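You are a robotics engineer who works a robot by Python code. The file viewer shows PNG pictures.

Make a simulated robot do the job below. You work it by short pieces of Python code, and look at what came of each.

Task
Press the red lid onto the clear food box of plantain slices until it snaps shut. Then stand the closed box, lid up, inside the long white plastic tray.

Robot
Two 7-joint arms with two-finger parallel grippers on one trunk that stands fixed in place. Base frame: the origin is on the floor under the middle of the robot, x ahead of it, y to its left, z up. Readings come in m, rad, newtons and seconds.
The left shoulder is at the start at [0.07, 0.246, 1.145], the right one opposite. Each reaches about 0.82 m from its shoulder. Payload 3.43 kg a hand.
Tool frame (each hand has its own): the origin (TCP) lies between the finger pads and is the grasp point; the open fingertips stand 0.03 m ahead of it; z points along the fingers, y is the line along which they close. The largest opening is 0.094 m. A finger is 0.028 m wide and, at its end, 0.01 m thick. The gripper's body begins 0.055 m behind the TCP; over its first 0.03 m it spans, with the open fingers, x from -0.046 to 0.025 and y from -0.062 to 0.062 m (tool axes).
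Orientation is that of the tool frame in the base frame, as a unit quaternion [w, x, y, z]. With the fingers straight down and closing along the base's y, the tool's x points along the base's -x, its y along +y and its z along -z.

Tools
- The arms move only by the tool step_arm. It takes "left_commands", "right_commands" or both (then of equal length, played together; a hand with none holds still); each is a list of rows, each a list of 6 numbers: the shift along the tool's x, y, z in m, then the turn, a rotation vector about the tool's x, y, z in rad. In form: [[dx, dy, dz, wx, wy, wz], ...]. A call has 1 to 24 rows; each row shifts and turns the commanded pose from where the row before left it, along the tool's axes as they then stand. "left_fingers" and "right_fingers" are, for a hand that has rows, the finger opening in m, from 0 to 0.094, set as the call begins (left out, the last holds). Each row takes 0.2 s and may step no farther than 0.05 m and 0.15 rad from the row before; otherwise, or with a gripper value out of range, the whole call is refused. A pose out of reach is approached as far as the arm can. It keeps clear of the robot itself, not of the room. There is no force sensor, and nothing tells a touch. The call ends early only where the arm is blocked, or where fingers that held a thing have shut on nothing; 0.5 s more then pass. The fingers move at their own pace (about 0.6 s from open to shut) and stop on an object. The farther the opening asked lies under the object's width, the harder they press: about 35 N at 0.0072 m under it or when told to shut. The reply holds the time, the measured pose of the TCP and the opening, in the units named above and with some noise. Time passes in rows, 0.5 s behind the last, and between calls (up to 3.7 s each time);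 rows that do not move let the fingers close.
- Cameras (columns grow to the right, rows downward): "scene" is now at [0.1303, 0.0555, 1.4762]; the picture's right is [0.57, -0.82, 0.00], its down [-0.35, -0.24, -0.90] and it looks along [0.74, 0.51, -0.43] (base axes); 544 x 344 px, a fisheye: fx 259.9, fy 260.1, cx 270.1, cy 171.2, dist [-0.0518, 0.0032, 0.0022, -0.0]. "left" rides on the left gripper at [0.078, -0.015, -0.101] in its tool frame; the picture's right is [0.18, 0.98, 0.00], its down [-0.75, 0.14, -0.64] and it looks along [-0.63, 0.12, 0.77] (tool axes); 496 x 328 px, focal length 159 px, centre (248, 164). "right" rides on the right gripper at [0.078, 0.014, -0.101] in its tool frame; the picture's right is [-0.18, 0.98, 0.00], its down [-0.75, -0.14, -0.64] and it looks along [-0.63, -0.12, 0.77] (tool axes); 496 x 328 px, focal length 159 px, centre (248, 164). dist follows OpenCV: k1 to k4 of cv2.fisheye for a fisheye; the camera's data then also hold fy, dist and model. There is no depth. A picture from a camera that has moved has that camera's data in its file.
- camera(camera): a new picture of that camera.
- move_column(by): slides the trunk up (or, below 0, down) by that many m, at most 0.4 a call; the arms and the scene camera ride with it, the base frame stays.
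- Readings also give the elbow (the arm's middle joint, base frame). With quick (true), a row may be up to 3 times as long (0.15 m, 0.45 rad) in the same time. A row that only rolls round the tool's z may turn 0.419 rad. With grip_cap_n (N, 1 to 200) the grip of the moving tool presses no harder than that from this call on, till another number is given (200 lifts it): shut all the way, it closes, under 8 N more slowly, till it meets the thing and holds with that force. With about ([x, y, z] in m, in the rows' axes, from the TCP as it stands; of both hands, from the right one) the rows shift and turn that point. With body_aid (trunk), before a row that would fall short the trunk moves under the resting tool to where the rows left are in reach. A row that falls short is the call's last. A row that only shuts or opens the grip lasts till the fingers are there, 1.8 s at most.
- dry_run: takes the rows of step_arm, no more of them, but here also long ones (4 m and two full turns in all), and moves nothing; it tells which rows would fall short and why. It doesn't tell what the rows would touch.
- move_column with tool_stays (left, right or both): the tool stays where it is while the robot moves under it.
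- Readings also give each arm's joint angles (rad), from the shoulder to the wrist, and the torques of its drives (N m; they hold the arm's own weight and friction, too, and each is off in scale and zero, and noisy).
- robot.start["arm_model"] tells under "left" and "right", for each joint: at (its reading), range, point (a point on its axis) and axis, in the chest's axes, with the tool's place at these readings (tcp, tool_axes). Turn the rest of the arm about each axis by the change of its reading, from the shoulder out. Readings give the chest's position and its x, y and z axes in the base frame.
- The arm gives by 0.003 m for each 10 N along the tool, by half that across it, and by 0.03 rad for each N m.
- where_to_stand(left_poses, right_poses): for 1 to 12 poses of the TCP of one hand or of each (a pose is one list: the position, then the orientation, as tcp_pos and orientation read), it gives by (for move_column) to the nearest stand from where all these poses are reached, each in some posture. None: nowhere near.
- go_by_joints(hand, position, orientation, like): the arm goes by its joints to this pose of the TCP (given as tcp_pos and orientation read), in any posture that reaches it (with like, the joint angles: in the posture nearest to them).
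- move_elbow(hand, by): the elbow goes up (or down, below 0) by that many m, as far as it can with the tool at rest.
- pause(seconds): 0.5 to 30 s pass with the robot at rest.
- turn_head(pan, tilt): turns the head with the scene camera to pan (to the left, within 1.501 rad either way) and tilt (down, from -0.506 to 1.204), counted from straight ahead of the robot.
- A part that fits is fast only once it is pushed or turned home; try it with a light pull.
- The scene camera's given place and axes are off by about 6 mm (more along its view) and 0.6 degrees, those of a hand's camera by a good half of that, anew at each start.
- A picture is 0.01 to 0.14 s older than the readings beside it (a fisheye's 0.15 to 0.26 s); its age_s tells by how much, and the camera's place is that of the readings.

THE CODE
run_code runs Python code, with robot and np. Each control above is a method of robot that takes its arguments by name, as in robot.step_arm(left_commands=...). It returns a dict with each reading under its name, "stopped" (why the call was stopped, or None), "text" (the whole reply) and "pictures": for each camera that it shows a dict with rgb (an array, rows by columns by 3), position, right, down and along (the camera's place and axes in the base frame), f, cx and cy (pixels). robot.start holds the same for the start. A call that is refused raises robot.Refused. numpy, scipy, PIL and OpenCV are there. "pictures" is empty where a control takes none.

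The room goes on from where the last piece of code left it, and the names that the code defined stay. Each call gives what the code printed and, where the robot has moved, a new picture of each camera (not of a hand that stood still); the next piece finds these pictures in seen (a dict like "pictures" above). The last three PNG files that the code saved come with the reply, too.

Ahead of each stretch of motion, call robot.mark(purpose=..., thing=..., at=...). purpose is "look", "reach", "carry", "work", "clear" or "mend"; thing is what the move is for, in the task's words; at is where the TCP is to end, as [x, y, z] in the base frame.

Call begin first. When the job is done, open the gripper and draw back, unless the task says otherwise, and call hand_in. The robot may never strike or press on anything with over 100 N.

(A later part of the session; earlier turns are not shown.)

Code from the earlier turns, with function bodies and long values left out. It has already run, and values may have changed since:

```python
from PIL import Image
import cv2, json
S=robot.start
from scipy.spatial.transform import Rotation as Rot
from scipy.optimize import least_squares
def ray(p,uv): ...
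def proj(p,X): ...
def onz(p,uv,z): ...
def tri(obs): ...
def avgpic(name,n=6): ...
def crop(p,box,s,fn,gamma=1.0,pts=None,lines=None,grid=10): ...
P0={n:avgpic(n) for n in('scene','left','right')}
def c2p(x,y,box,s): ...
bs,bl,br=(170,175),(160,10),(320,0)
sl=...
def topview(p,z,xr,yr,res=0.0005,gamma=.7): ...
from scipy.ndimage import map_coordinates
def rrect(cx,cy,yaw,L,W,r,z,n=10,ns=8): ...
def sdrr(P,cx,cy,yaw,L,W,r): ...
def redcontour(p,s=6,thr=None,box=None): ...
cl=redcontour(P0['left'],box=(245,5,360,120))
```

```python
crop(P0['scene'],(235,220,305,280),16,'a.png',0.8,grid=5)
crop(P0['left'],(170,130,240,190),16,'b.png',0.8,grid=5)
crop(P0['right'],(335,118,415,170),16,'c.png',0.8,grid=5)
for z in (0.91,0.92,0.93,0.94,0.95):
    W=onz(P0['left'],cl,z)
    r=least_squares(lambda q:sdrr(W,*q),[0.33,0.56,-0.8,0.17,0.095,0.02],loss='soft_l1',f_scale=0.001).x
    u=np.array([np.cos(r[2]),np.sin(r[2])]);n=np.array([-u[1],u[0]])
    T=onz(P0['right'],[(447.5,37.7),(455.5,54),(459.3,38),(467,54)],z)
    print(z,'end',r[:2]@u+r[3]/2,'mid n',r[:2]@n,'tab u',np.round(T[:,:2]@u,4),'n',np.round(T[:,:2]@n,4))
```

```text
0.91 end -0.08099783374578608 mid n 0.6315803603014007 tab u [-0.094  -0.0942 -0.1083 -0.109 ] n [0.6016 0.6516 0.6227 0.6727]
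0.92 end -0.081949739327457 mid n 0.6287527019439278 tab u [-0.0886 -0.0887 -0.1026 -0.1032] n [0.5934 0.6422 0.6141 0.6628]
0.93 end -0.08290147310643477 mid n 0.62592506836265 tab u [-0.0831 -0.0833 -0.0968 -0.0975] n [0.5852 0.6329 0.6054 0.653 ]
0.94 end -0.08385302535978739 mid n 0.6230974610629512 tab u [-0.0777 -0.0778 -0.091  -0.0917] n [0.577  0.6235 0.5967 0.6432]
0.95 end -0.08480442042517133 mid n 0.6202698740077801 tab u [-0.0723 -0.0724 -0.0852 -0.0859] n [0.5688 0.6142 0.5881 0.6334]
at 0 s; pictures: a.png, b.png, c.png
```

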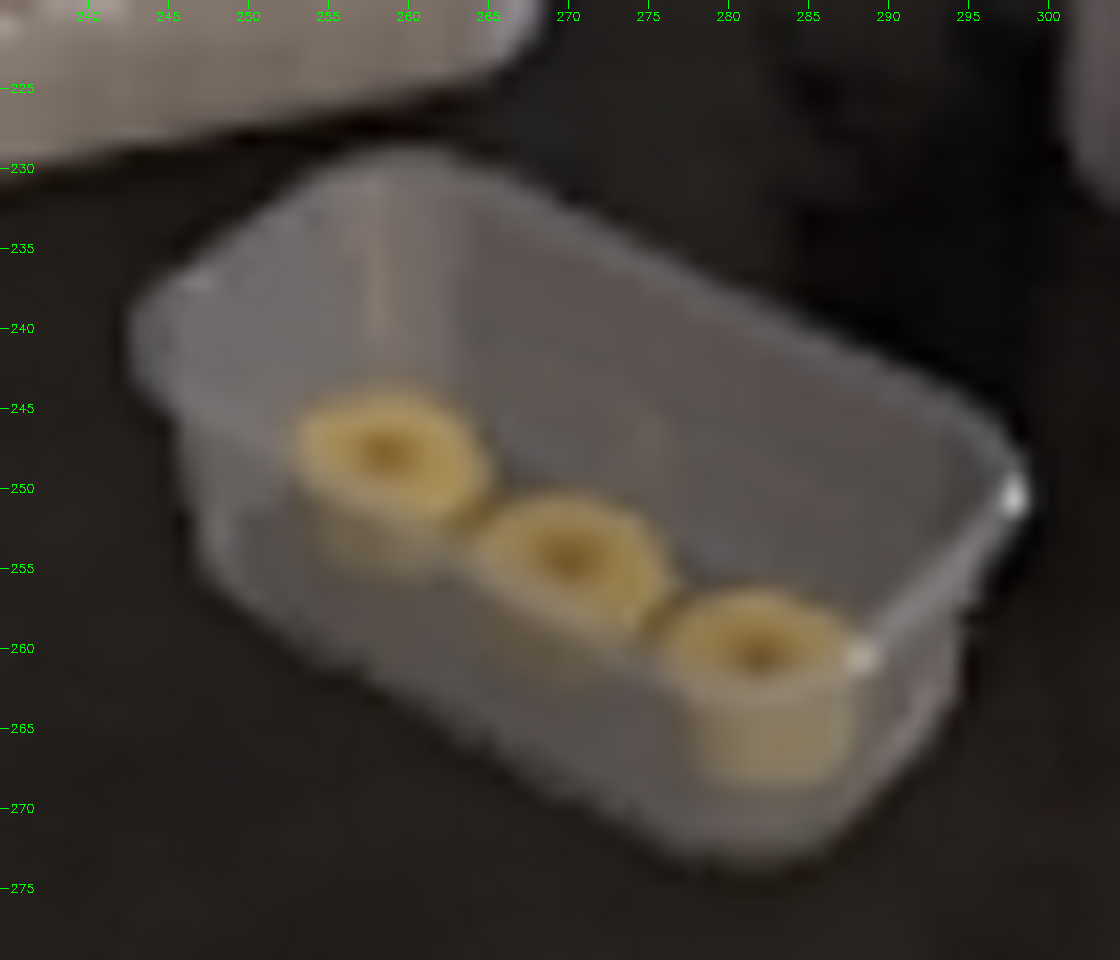

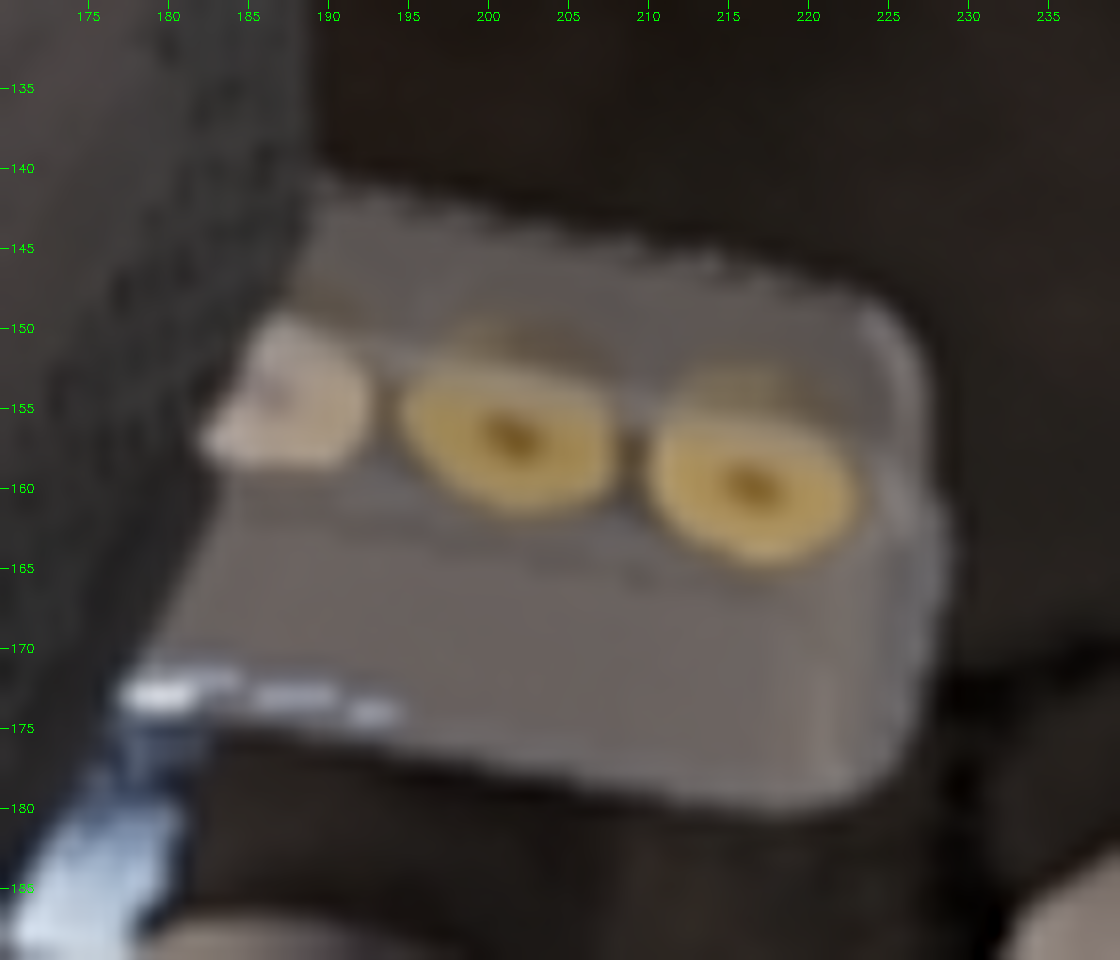

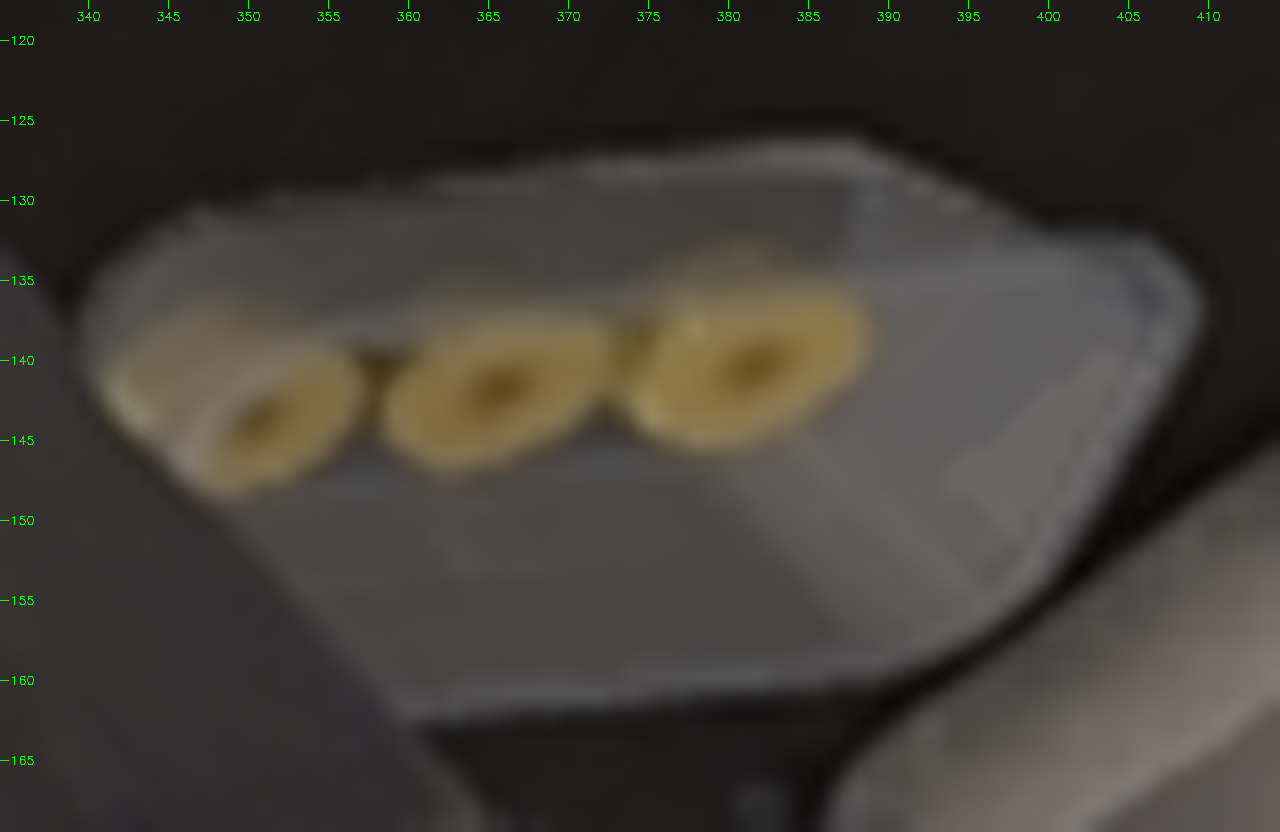

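```python
def cp(L,b,s): return np.array([c2p(x,y,b,s) for x,y in L])
rim={'scene':cp([(128,325),(145,290),(200,255),(300,185),(360,153),(410,145),(470,155),(560,195),(700,262),(850,335),(960,390),(1010,435),(1030,485)],(235,220),16),
'left':cp([(950,550),(940,630),(922,730),(895,785),(840,813),(770,820),(600,797),(450,770),(300,738)],(170,130),16),
'right':cp([(1190,270),(1203,305),(1180,370),(1120,470),(1060,570),(990,635),(920,672),(850,690),(650,707),(450,720)],(335,118),16)}
rim2={'scene':cp([(300,470),(480,565),(640,655),(750,700),(830,685),(900,630),(980,555)],(235,220),16),
'left':cp([(400,340),(640,392),(800,420)],(170,130),16),'right':cp([(360,318),(620,292),(900,262),(1000,250)],(335,118),16)}
def fitrr(obs,q0,fix=None):
    def f(q):
        q=q.copy()
        if fix:
            for k,v in fix.items(): q[k]=v
        return np.concatenate([sdrr(onz(p,uv,q[6]),*q[:6]) for p,uv in obs])
    r=least_squares(f,q0,loss='soft_l1',f_scale=0.001); q=r.x
    if fix:
        for k,v in fix.items(): q[k]=v
    return q,np.std(r.fun)
q,e=fitrr([(P0[n],rim[n]) for n in rim]+[(P0[n],rim2[n]) for n in rim],[0.586,0.367,1.5,0.16,0.09,0.028,0.98]);print('rim',np.round(q,4),e);qbox=q
foot={'scene':cp([(215,585),(300,645),(450,725),(600,815),(680,860),(750,872),(820,855),(900,785),(945,725)],(235,220),16),
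'left':cp([(350,180),(550,225),(750,262),(860,288),(910,330)],(170,130),16),
'right':cp([(100,270),(160,225),(230,200),(450,172),(700,148),(830,137)],(335,118),16)}
for z in(.915,.92,.925,.93):
    print('foot',*[np.round(a,4) for a in fitrr([(P0[n],foot[n]) for n in rim],[0.586,0.367,1.5,0.14,0.07,0.02,z],fix={0:q[0],1:q[1],6:z})])
tr={'scene':cp([(230,200),(450,165),(700,122),(760,118),(805,145),(850,215),(895,290),(908,325),(850,370),(630,410),(330,462),(150,492)],(170,175),9),
'left':cp([(1000,765),(1040,775),(1100,860),(1165,950),(1175,985),(1140,1020),(1080,1052),(930,800),(740,912),(600,1000),(470,1090)],(160,10),6),
'right':cp([(1040,650),(800,810),(600,945),(470,1040),(440,1090),(500,1125),(590,1163),(650,1158),(800,1080),(1040,948)],(320,0),6)}
qtray,e=fitrr([(P0[n],tr[n]) for n in tr],[0.63,0.64,-0.63,0.36,0.17,0.028,0.97]);print('tray',np.round(qtray,4),e)
print(onz(P0['scene'],[(318,236),(302,225),(334,228)],0.92))
print(tri([(P0['scene'],(326,154.5)),(P0['scene'],(326,154.5))])[0] if 0 else onz(P0['scene'],[(326,154.5)],1.2))
```

```text
rim [0.5887 0.3699 1.4998 0.1566 0.0906 0.0226 0.9816] 0.0028499255139254422
foot [ 0.5887  0.3699  1.5051  0.1326  0.0571 -0.0061  0.915 ] 0.0027
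foot [0.5887 0.3699 1.502  0.137  0.0649 0.0143 0.92  ] 0.0025
foot [0.5887 0.3699 1.4944 0.142  0.0718 0.0195 0.925 ] 0.0025
foot [0.5887 0.3699 1.4846 0.147  0.0782 0.0182 0.93  ] 0.0026
tray [ 0.6437  0.6475 -0.6222  0.3694  0.2015  0.0356  0.9707] 0.0035000795440093694
[[0.76948009 0.30114428 0.92      ]
 [0.79484313 0.37706171 0.92      ]
 [0.83953465 0.27144125 0.92      ]]
[[0.79689445 0.31610468 1.2       ]]
at 0 s; pictures: none, as the robot has not moved
```

```python
def Rq(q): return Rot.from_quat([q[1],q[2],q[3],q[0]])
def qR(R): x,y,z,w=R.as_quat(); return [w,x,y,z]
RD=Rq([0,0,1,0])
def ori(yaw,tilt=0,roll=0):
    # yaw: heading the camera looks toward; tilt>0: fingers lean toward that heading
    return Rot.from_euler('z',yaw)*Rot.from_euler('y',-tilt)*RD*Rot.from_euler('z',roll)
cmd={'left':(np.array(S['left_tcp_pos']),Rq(S['left_orientation'])),'right':(np.array(S['right_tcp_pos']),Rq(S['right_orientation']))}
def rows_from(poses,start):
    p,R=start; rows=[]
    for p2,R2 in poses:
        rows.append([float(v) for v in np.r_[R.inv().apply(p2-p),(R.inv()*R2).as_rotvec()]]); p,R=p2,R2
    return rows
def seg(a,b,v=0.035,w=0.11,n=None,ease=True):
    (p,R),(p2,R2)=a,b; p2=np.array(p2,float); rv=(R.inv()*R2).as_rotvec()
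    if n is None: n=max(1,int(np.ceil(max(np.linalg.norm(p2-p)/v,np.linalg.norm(rv)/w))))
    ts=np.arange(1,n+1)/n
    if ease: ts=0.5*ts+0.5*(3*ts**2-2*ts**3)
    return [(p+(p2-p)*t,R*Rot.from_rotvec(rv*t)) for t in ts]
def show(r,h='left'):
    p,R=cmd[h]
    print('t',r['time'],'stopped',r['stopped'],'pos',r[h+'_tcp_pos'],'err mm',np.round((np.array(r[h+'_tcp_pos'])-p)*1000,1),'rot err',np.round((Rq(r[h+'_orientation'])*R.inv()).as_rotvec(),4),'w',r[h+'_width'])
    print('  q',r[h+'_joint angles'],'tau',r[h+'_joint torques'],'elbow',r[h+'_elbow'],'chest',r['chest position'])
def play(poses,h='left',fingers=None,**kw):
    global last
    a={h+'_commands':rows_from(poses,cmd[h])}
    if fingers is not None: a[h+'_fingers']=fingers
    r=robot.step_arm(**a,**kw); cmd[h]=poses[-1]; last=r; show(r,h)
    if r['stopped']: print(r['text'])
    return r
def dry(poses,h='left'):
    r=robot.dry_run(**{h+'_commands':rows_from(poses,cmd[h])}); print(r['text']); return r
lyaw=-0.797; u=np.array([np.cos(lyaw),np.sin(lyaw),0]); lc=np.array([0.3275,0.5555,0.945])
hov=(lc-0.02*u+[0,0,0.125],ori(lyaw))
path=seg(cmd['left'],hov)
dry(path)
```

```text
every row is in reach
at 0 s; pictures: scene
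```

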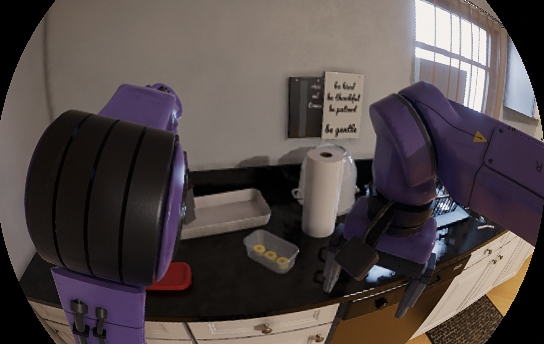

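```python
robot.mark(purpose='reach',thing='red lid',at=[float(v) for v in hov[0]])
r=play(path)
P1={n:avgpic(n) for n in('scene','left','right')}
crop(P1['left'],(0,0,496,328),3,'a.png',0.7,grid=20)
crop(P1['scene'],(90,160,320,320),6,'b.png',0.7)
```

```text
t 2.2 stopped None pos [0.3129, 0.5698, 1.0697] err mm [-0.6 -0.  -0.3] rot err [ 0.0011 -0.0026 -0.0004] w 0.0939
  q [2.707, 0.042, -1.07, 1.868, 0.759, -1.244, -1.698] tau [12.39, -6.08, -4.09, -5.0, -0.08, -0.04, -0.01] elbow [0.2041, 0.2838, 1.3996] chest [0.0012, -0.0006, 1.1448]
at 2 s; pictures: scene, left, a.png, b.png
```

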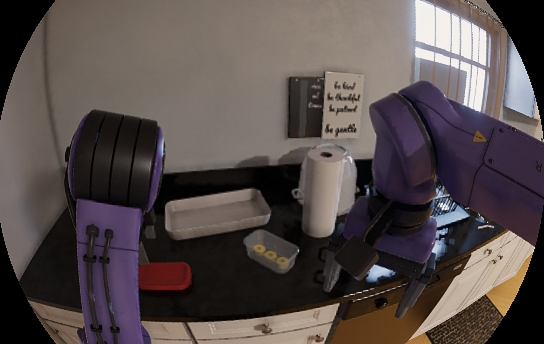

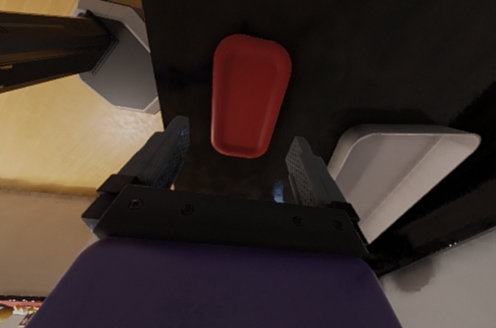

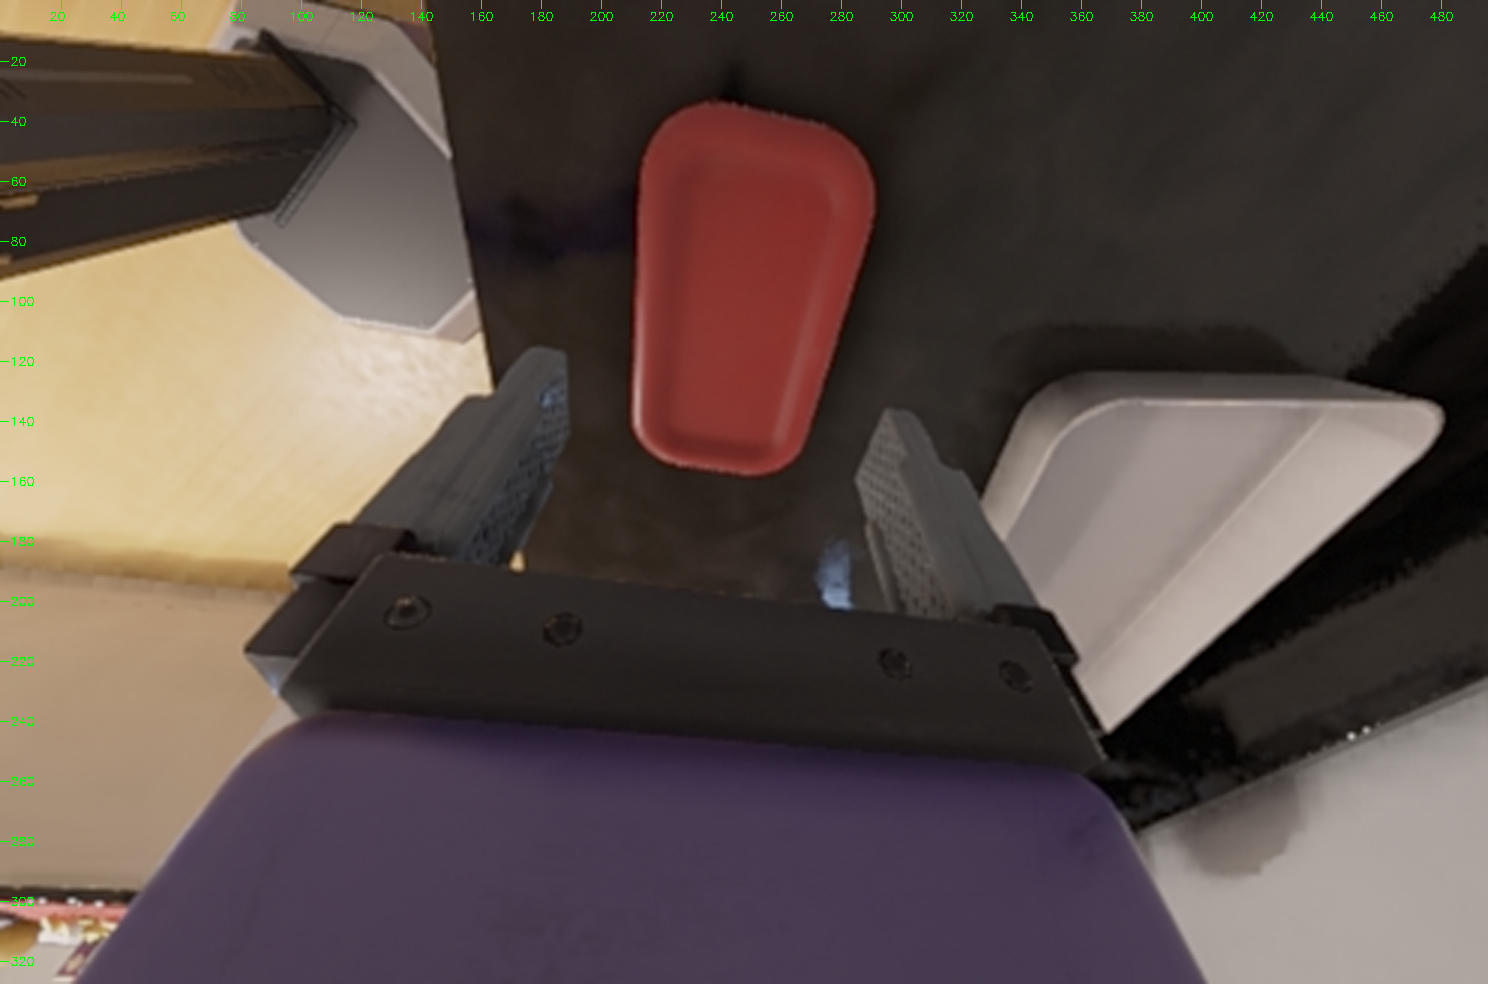

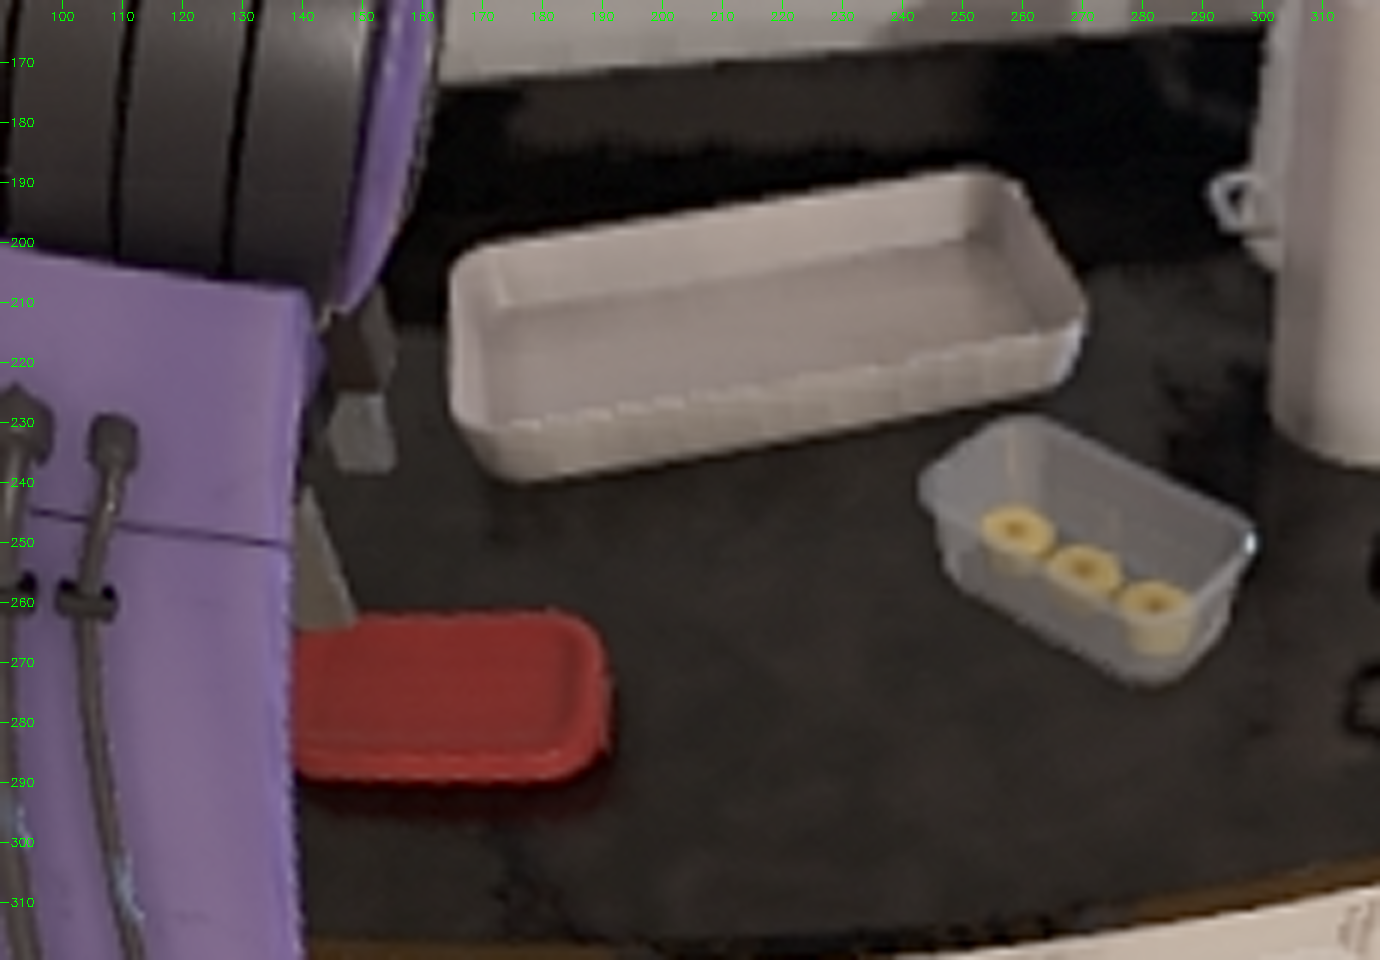

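```python
def refine(p,c,step=6,ch=None,half=3.0):
    # move contour points to the strongest edge of the red channel along the normal
    im=p['rgb'].astype(float); g=im[...,0] if ch is None else ch(im)
    t=np.roll(c,-12,0)-np.roll(c,12,0); t/=np.linalg.norm(t,axis=1,keepdims=True); n=np.stack([t[:,1],-t[:,0]],1)
    out=[]; ss=np.arange(-half,half+.01,.1)
    for a,b in zip(c[::step],n[::step]):
        pts=a+ss[:,None]*b; v=map_coordinates(g,[pts[:,1],pts[:,0]],order=3,mode='nearest')
        d=np.abs(np.gradient(v)); w=np.maximum(d-0.6*d.max(),0); out.append(a+b*(w@ss/w.sum()))
    return np.array(out)
c1=redcontour(P1['left'],box=(195,20,305,170)); c1r=refine(P1['left'],c1); c0r=refine(P0['left'],cl)
for z in(0.93,0.94,0.95,0.96):
    for nm,p,c in(('0',P0['left'],c0r),('1',P1['left'],c1r),('1raw',P1['left'],c1)):
        q,e=fitrr([(p,c)],[0.33,0.56,-0.8,0.17,0.095,0.03,z],fix={6:z}); print(nm,np.round(q,4),round(e,5))
print(fitrr([(P0['left'],c0r),(P1['left'],c1r)],[0.33,0.56,-0.8,0.17,0.095,0.03,.94]))
def toolpts(r,L,h='left'): return np.array(r[h+'_tcp_pos'])+Rq(r[h+'_orientation']).apply(L)
tips=[(sx*0.007,sy*0.047,0.03) for sx in(-1,1) for sy in(-1,1)]+[(sx*0.014,sy*0.047,0.0) for sx in(-1,1) for sy in(-1,1)]+[(0.025,sy*0.062,-0.055) for sy in(-1,1)]
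crop(P1['left'],(200,25,305,165),8,'a.png',0.8)
crop(P1['left'],(110,105,370,225),6,'b.png',0.55,pts=proj(P1['left'],toolpts(last,tips)))
```

```text
0 [ 0.3283  0.5603 -0.7939  0.176   0.1039  0.0337  0.93  ] 0.00036
1 [ 0.3246  0.557  -0.7917  0.1795  0.1029  0.0329  0.93  ] 0.00022
1raw [ 0.3248  0.5564 -0.7933  0.1788  0.1033  0.0325  0.93  ] 0.00023
0 [ 0.3272  0.5573 -0.7939  0.1715  0.1012  0.0328  0.94  ] 0.00035
1 [ 0.3215  0.5593 -0.7917  0.172   0.0986  0.0315  0.94  ] 0.00022
1raw [ 0.3217  0.5588 -0.7933  0.1714  0.099   0.0311  0.94  ] 0.00022
0 [ 0.3261  0.5544 -0.7939  0.1669  0.0985  0.0319  0.95  ] 0.00034
1 [ 0.3184  0.5617 -0.7917  0.1646  0.0944  0.0302  0.95  ] 0.00021
1raw [ 0.3186  0.5612 -0.7933  0.164   0.0947  0.0298  0.95  ] 0.00021
0 [ 0.325   0.5514 -0.7939  0.1623  0.0958  0.0311  0.96  ] 0.00033
1 [ 0.3153  0.5641 -0.7917  0.1572  0.0901  0.0288  0.96  ] 0.0002
1raw [ 0.3154  0.5637 -0.7933  0.1566  0.0904  0.0285  0.96  ] 0.0002
(array([ 0.32398944,  0.55847369, -0.78565271,  0.17491038,  0.10052826,
        0.03178686,  0.93601008]), np.float64(0.0018970064480336576))
at 2 s; pictures: a.png, b.png
```

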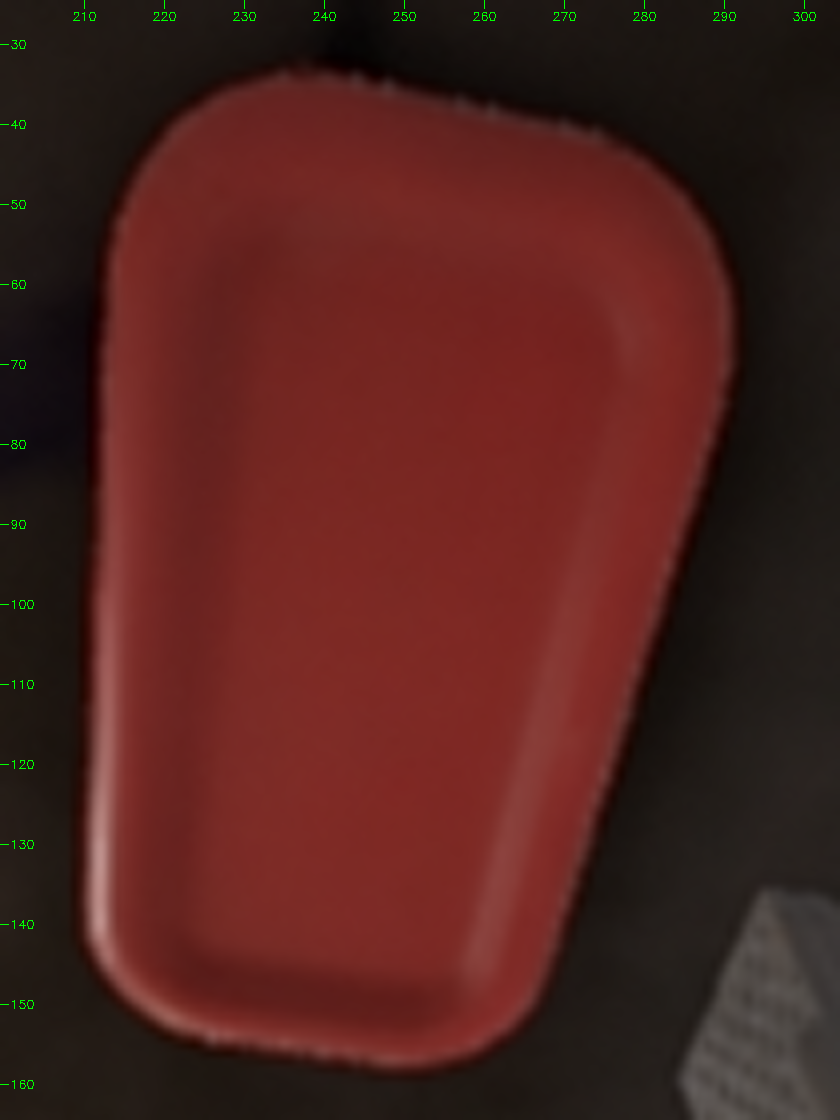

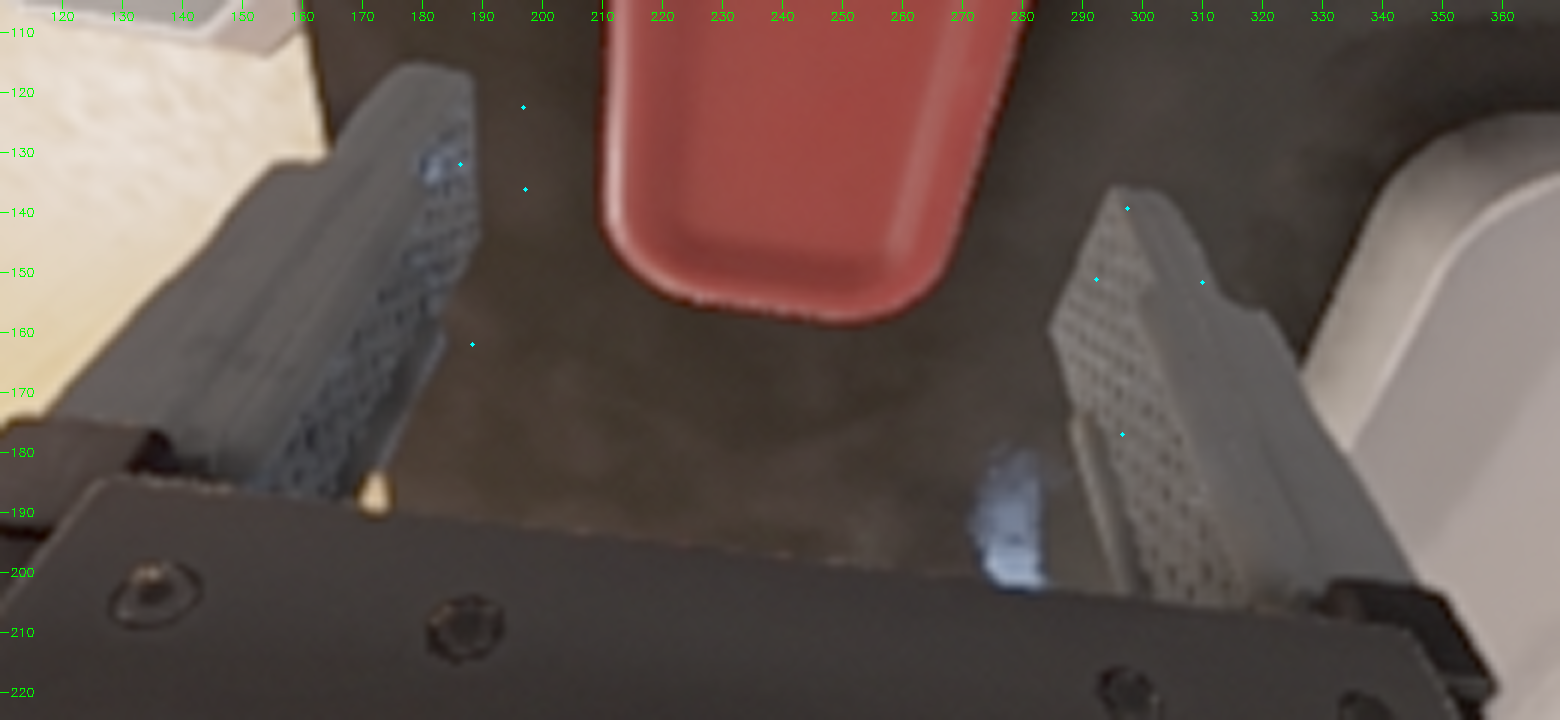

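```python
crop(P1['left'],(165,105,205,170),14,'a1.png',0.55,grid=5)
crop(P1['left'],(275,125,315,190),14,'a2.png',0.55,grid=5)
crop(P0['right'],(170,125,220,190),14,'b1.png',0.55,grid=5)
crop(P0['right'],(288,105,328,170),14,'b2.png',0.55,grid=5)
def hcat(fs,out): 
    ims=[np.array(Image.open(f)) for f in fs]; h=max(i.shape[0] for i in ims)
    Image.fromarray(np.hstack([np.pad(i,((0,h-i.shape[0]),(0,0),(0,0))) for i in ims])).save(out)
hcat(['a1.png','a2.png'],'a.png');hcat(['b1.png','b2.png'],'b.png')
T4=np.array([(sx*0.014,sy*0.047,0.03) for sy in(-1,1) for sx in(1,-1)])
print(proj(P1['left'],toolpts(last,T4)),proj(P1['right'],toolpts(last,T4,'right')),proj(P1['scene'],toolpts(last,T4)),proj(P1['scene'],toolpts(last,T4,'right')))
crop(P1['scene'],(130,215,165,275),14,'c1.png',0.6,grid=5,pts=proj(P1['scene'],toolpts(last,T4)))
crop(P1['scene'],(312,250,347,310),14,'c2.png',0.6,grid=5,pts=proj(P1['scene'],toolpts(last,T4,'right')))
crop(P1['scene'],(385,270,420,330),14,'c3.png',0.6,grid=5,pts=proj(P1['scene'],toolpts(last,T4,'right')))
hcat(['c1.png','c2.png','c3.png'],'c.png');hcat(['a1.png','a2.png'],'a.png');hcat(['b1.png','b2.png'],'b.png')
```

```text
[[196.62325622 114.92723752]
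 [197.24431108 142.3703937 ]
 [300.28694261 132.77165765]
 [289.78160835 156.49245327]] [[195.78011119 133.99877555]
 [206.31192573 157.59188852]
 [299.52221236 116.1955552 ]
 [298.92460176 143.53711994]] [[137.99246838 262.74037456]
 [147.92807928 262.84492108]
 [145.16659379 239.13969553]
 [154.28720865 238.953101  ]] [[397.08080851 315.52096764]
 [402.29599327 299.83241935]
 [331.28029129 291.87684666]
 [339.86820126 278.06392389]]
at 2 s; pictures: c.png, a.png, b.png
```

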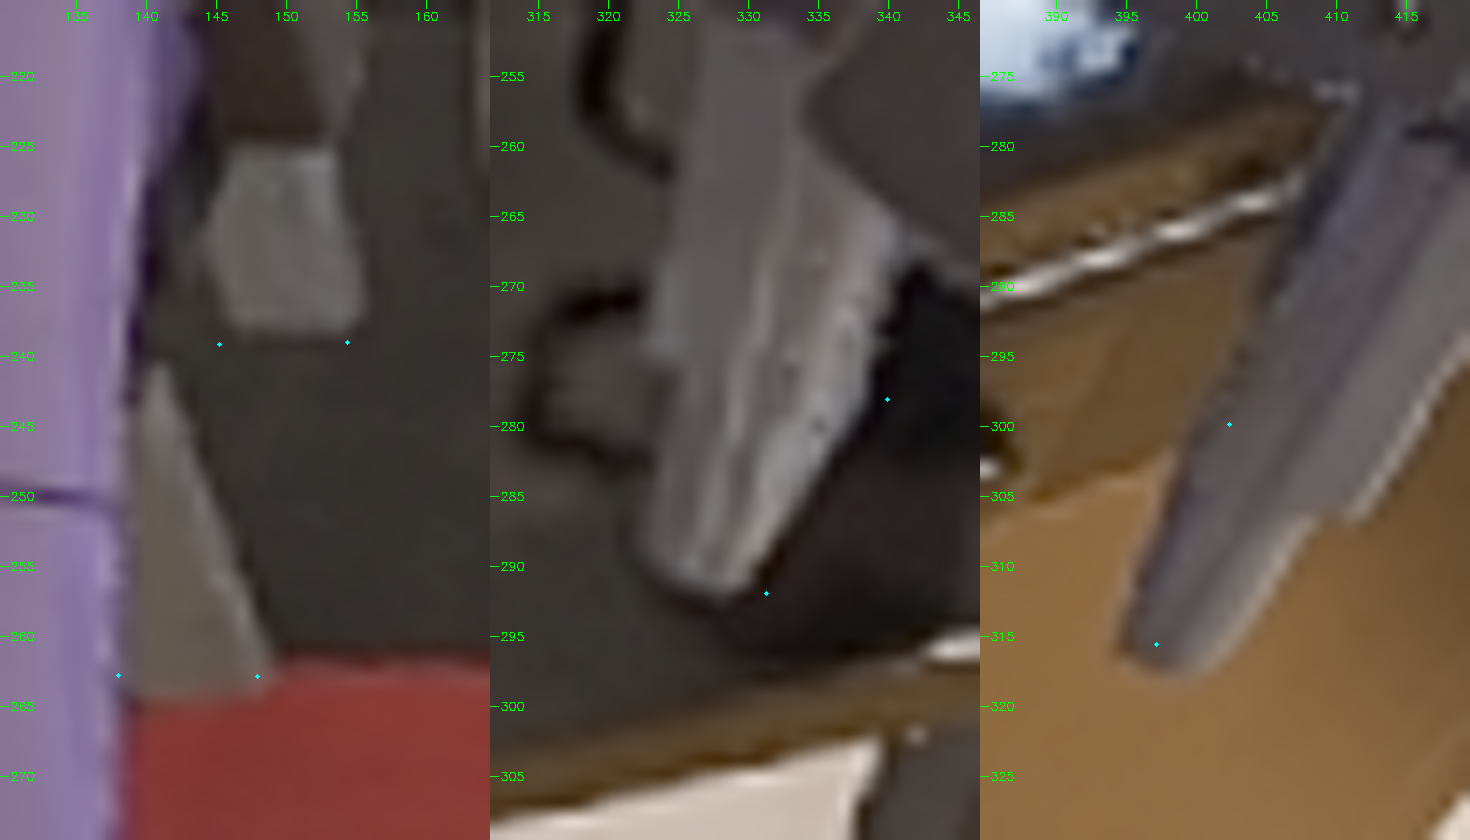

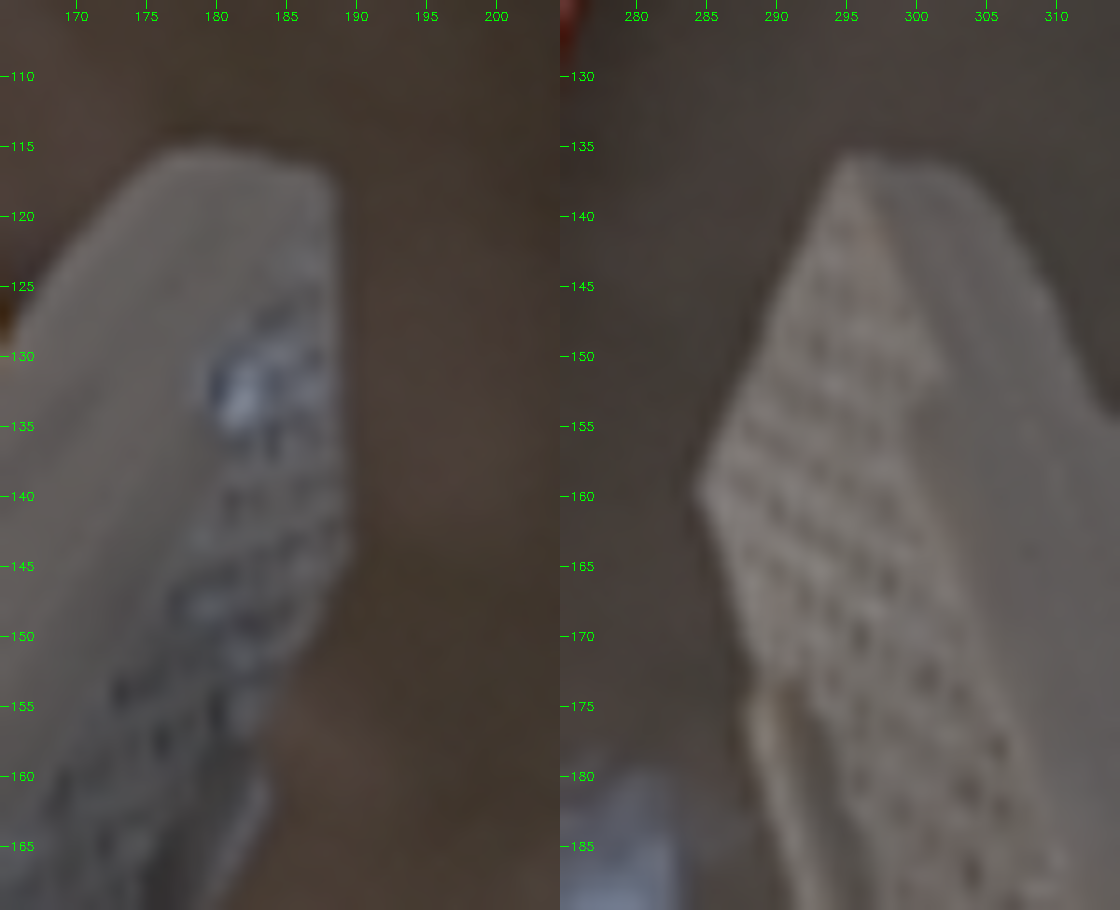

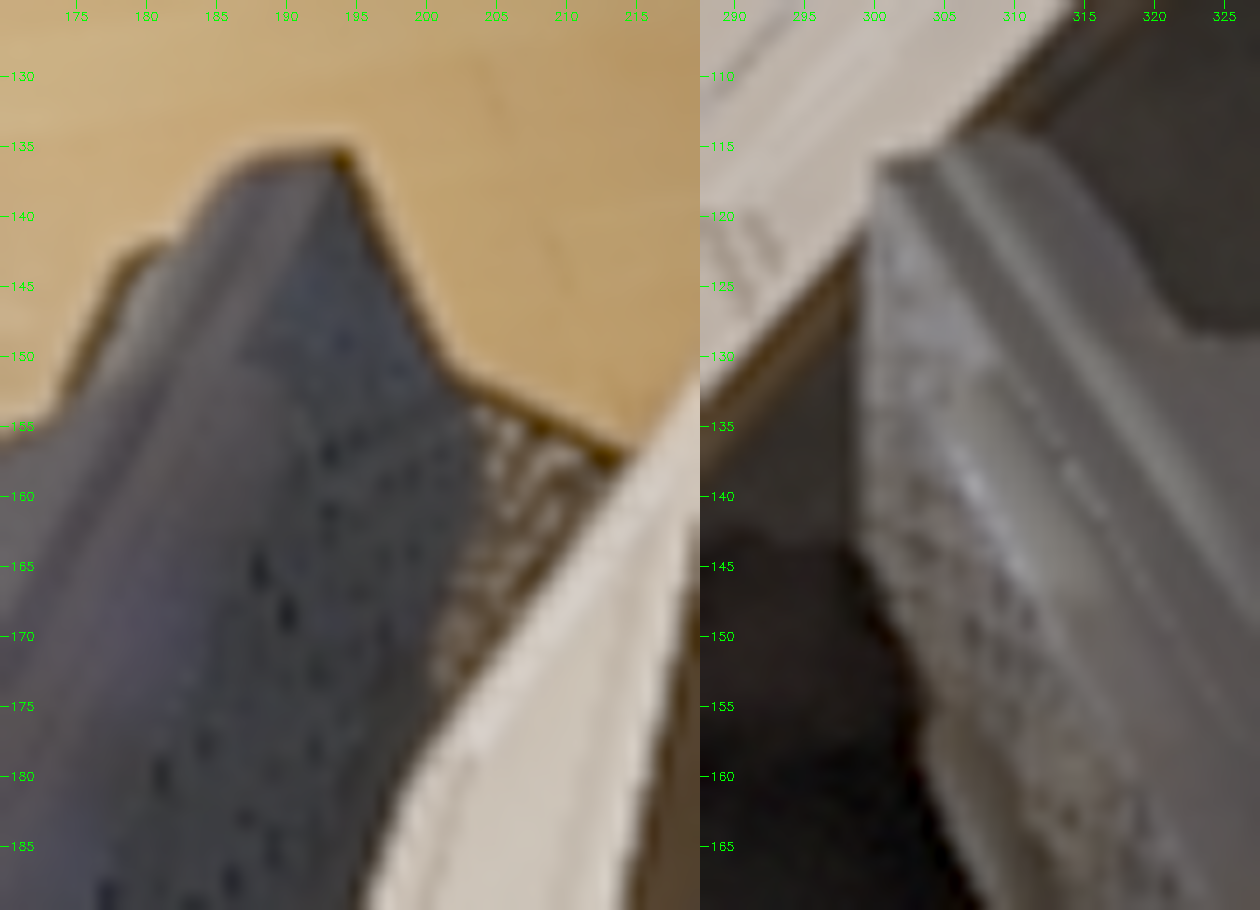

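```python
def corr(p,d):
    # d: shift (right,down,along) and turn in camera axes
    M=np.stack([p['right'],p['down'],p['along']],1); U,_,Vt=np.linalg.svd(M); M=U@Vt
    M2=M@Rot.from_rotvec(d[3:]).as_matrix(); q=dict(p)
    q['position']=p['position']+M@d[:3]; q['right'],q['down'],q['along']=M2.T
    return q
r1=dict(last)
def tool_of_cam(p,h='left'):
    # tool pose from the given camera pose (averaged readings)
    M=np.stack([p['right'],p['down'],p['along']],1); U,_,Vt=np.linalg.svd(M); M=U@Vt
    R=M@CM[h][1].T; return p['position']-R@CM[h][0],Rot.from_matrix(R)
CM={}
for h in('left','right'):
    a=[];b=[]
    for i in range(8):
        rr=robot.camera(camera=h); p=rr['pictures'][h]
        if i==0: print(rr.keys())
        src=rr if h+'_tcp_pos' in rr else last
        R=Rq(src[h+'_orientation']); a.append(R.inv().apply(p['position']-src[h+'_tcp_pos'])); b.append(R.inv().as_matrix()@np.stack([p['right'],p['down'],p['along']],1))
    U,_,Vt=np.linalg.svd(np.mean(b,0)); CM[h]=(np.mean(a,0),U@Vt); print(h,CM[h],np.std(a,0))
crop(P1['left'],(315,110,496,255),7,'a.png',0.7)
crop(P1['scene'],(155,178,280,248),11,'b.png',0.8)
crop(P1['scene'],(130,250,200,300),16,'c.png',0.7,grid=5)
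```

```text
dict_keys(['stopped', 'text', 'taken', 'pictures'])
left (array([ 0.07637974, -0.01366582, -0.10171775]), array([[ 1.81874962e-01, -7.54487315e-01, -6.30611124e-01],
       [ 9.83321441e-01,  1.39982920e-01,  1.16119442e-01],
       [ 6.64140918e-04, -6.41212659e-01,  7.67362942e-01]])) [1.38777878e-17 0.00000000e+00 0.00000000e+00]
dict_keys(['stopped', 'text', 'taken', 'pictures'])
right (array([ 0.0771    ,  0.01410177, -0.100872  ]), array([[-0.18320831, -0.7545281 , -0.63017621],
       [ 0.98307315, -0.13971895, -0.11851494],
       [ 0.0013753 , -0.64122224,  0.76735399]])) [0.00000000e+00 1.73472348e-18 0.00000000e+00]
at 2 s; pictures: a.png, b.png, c.png
```

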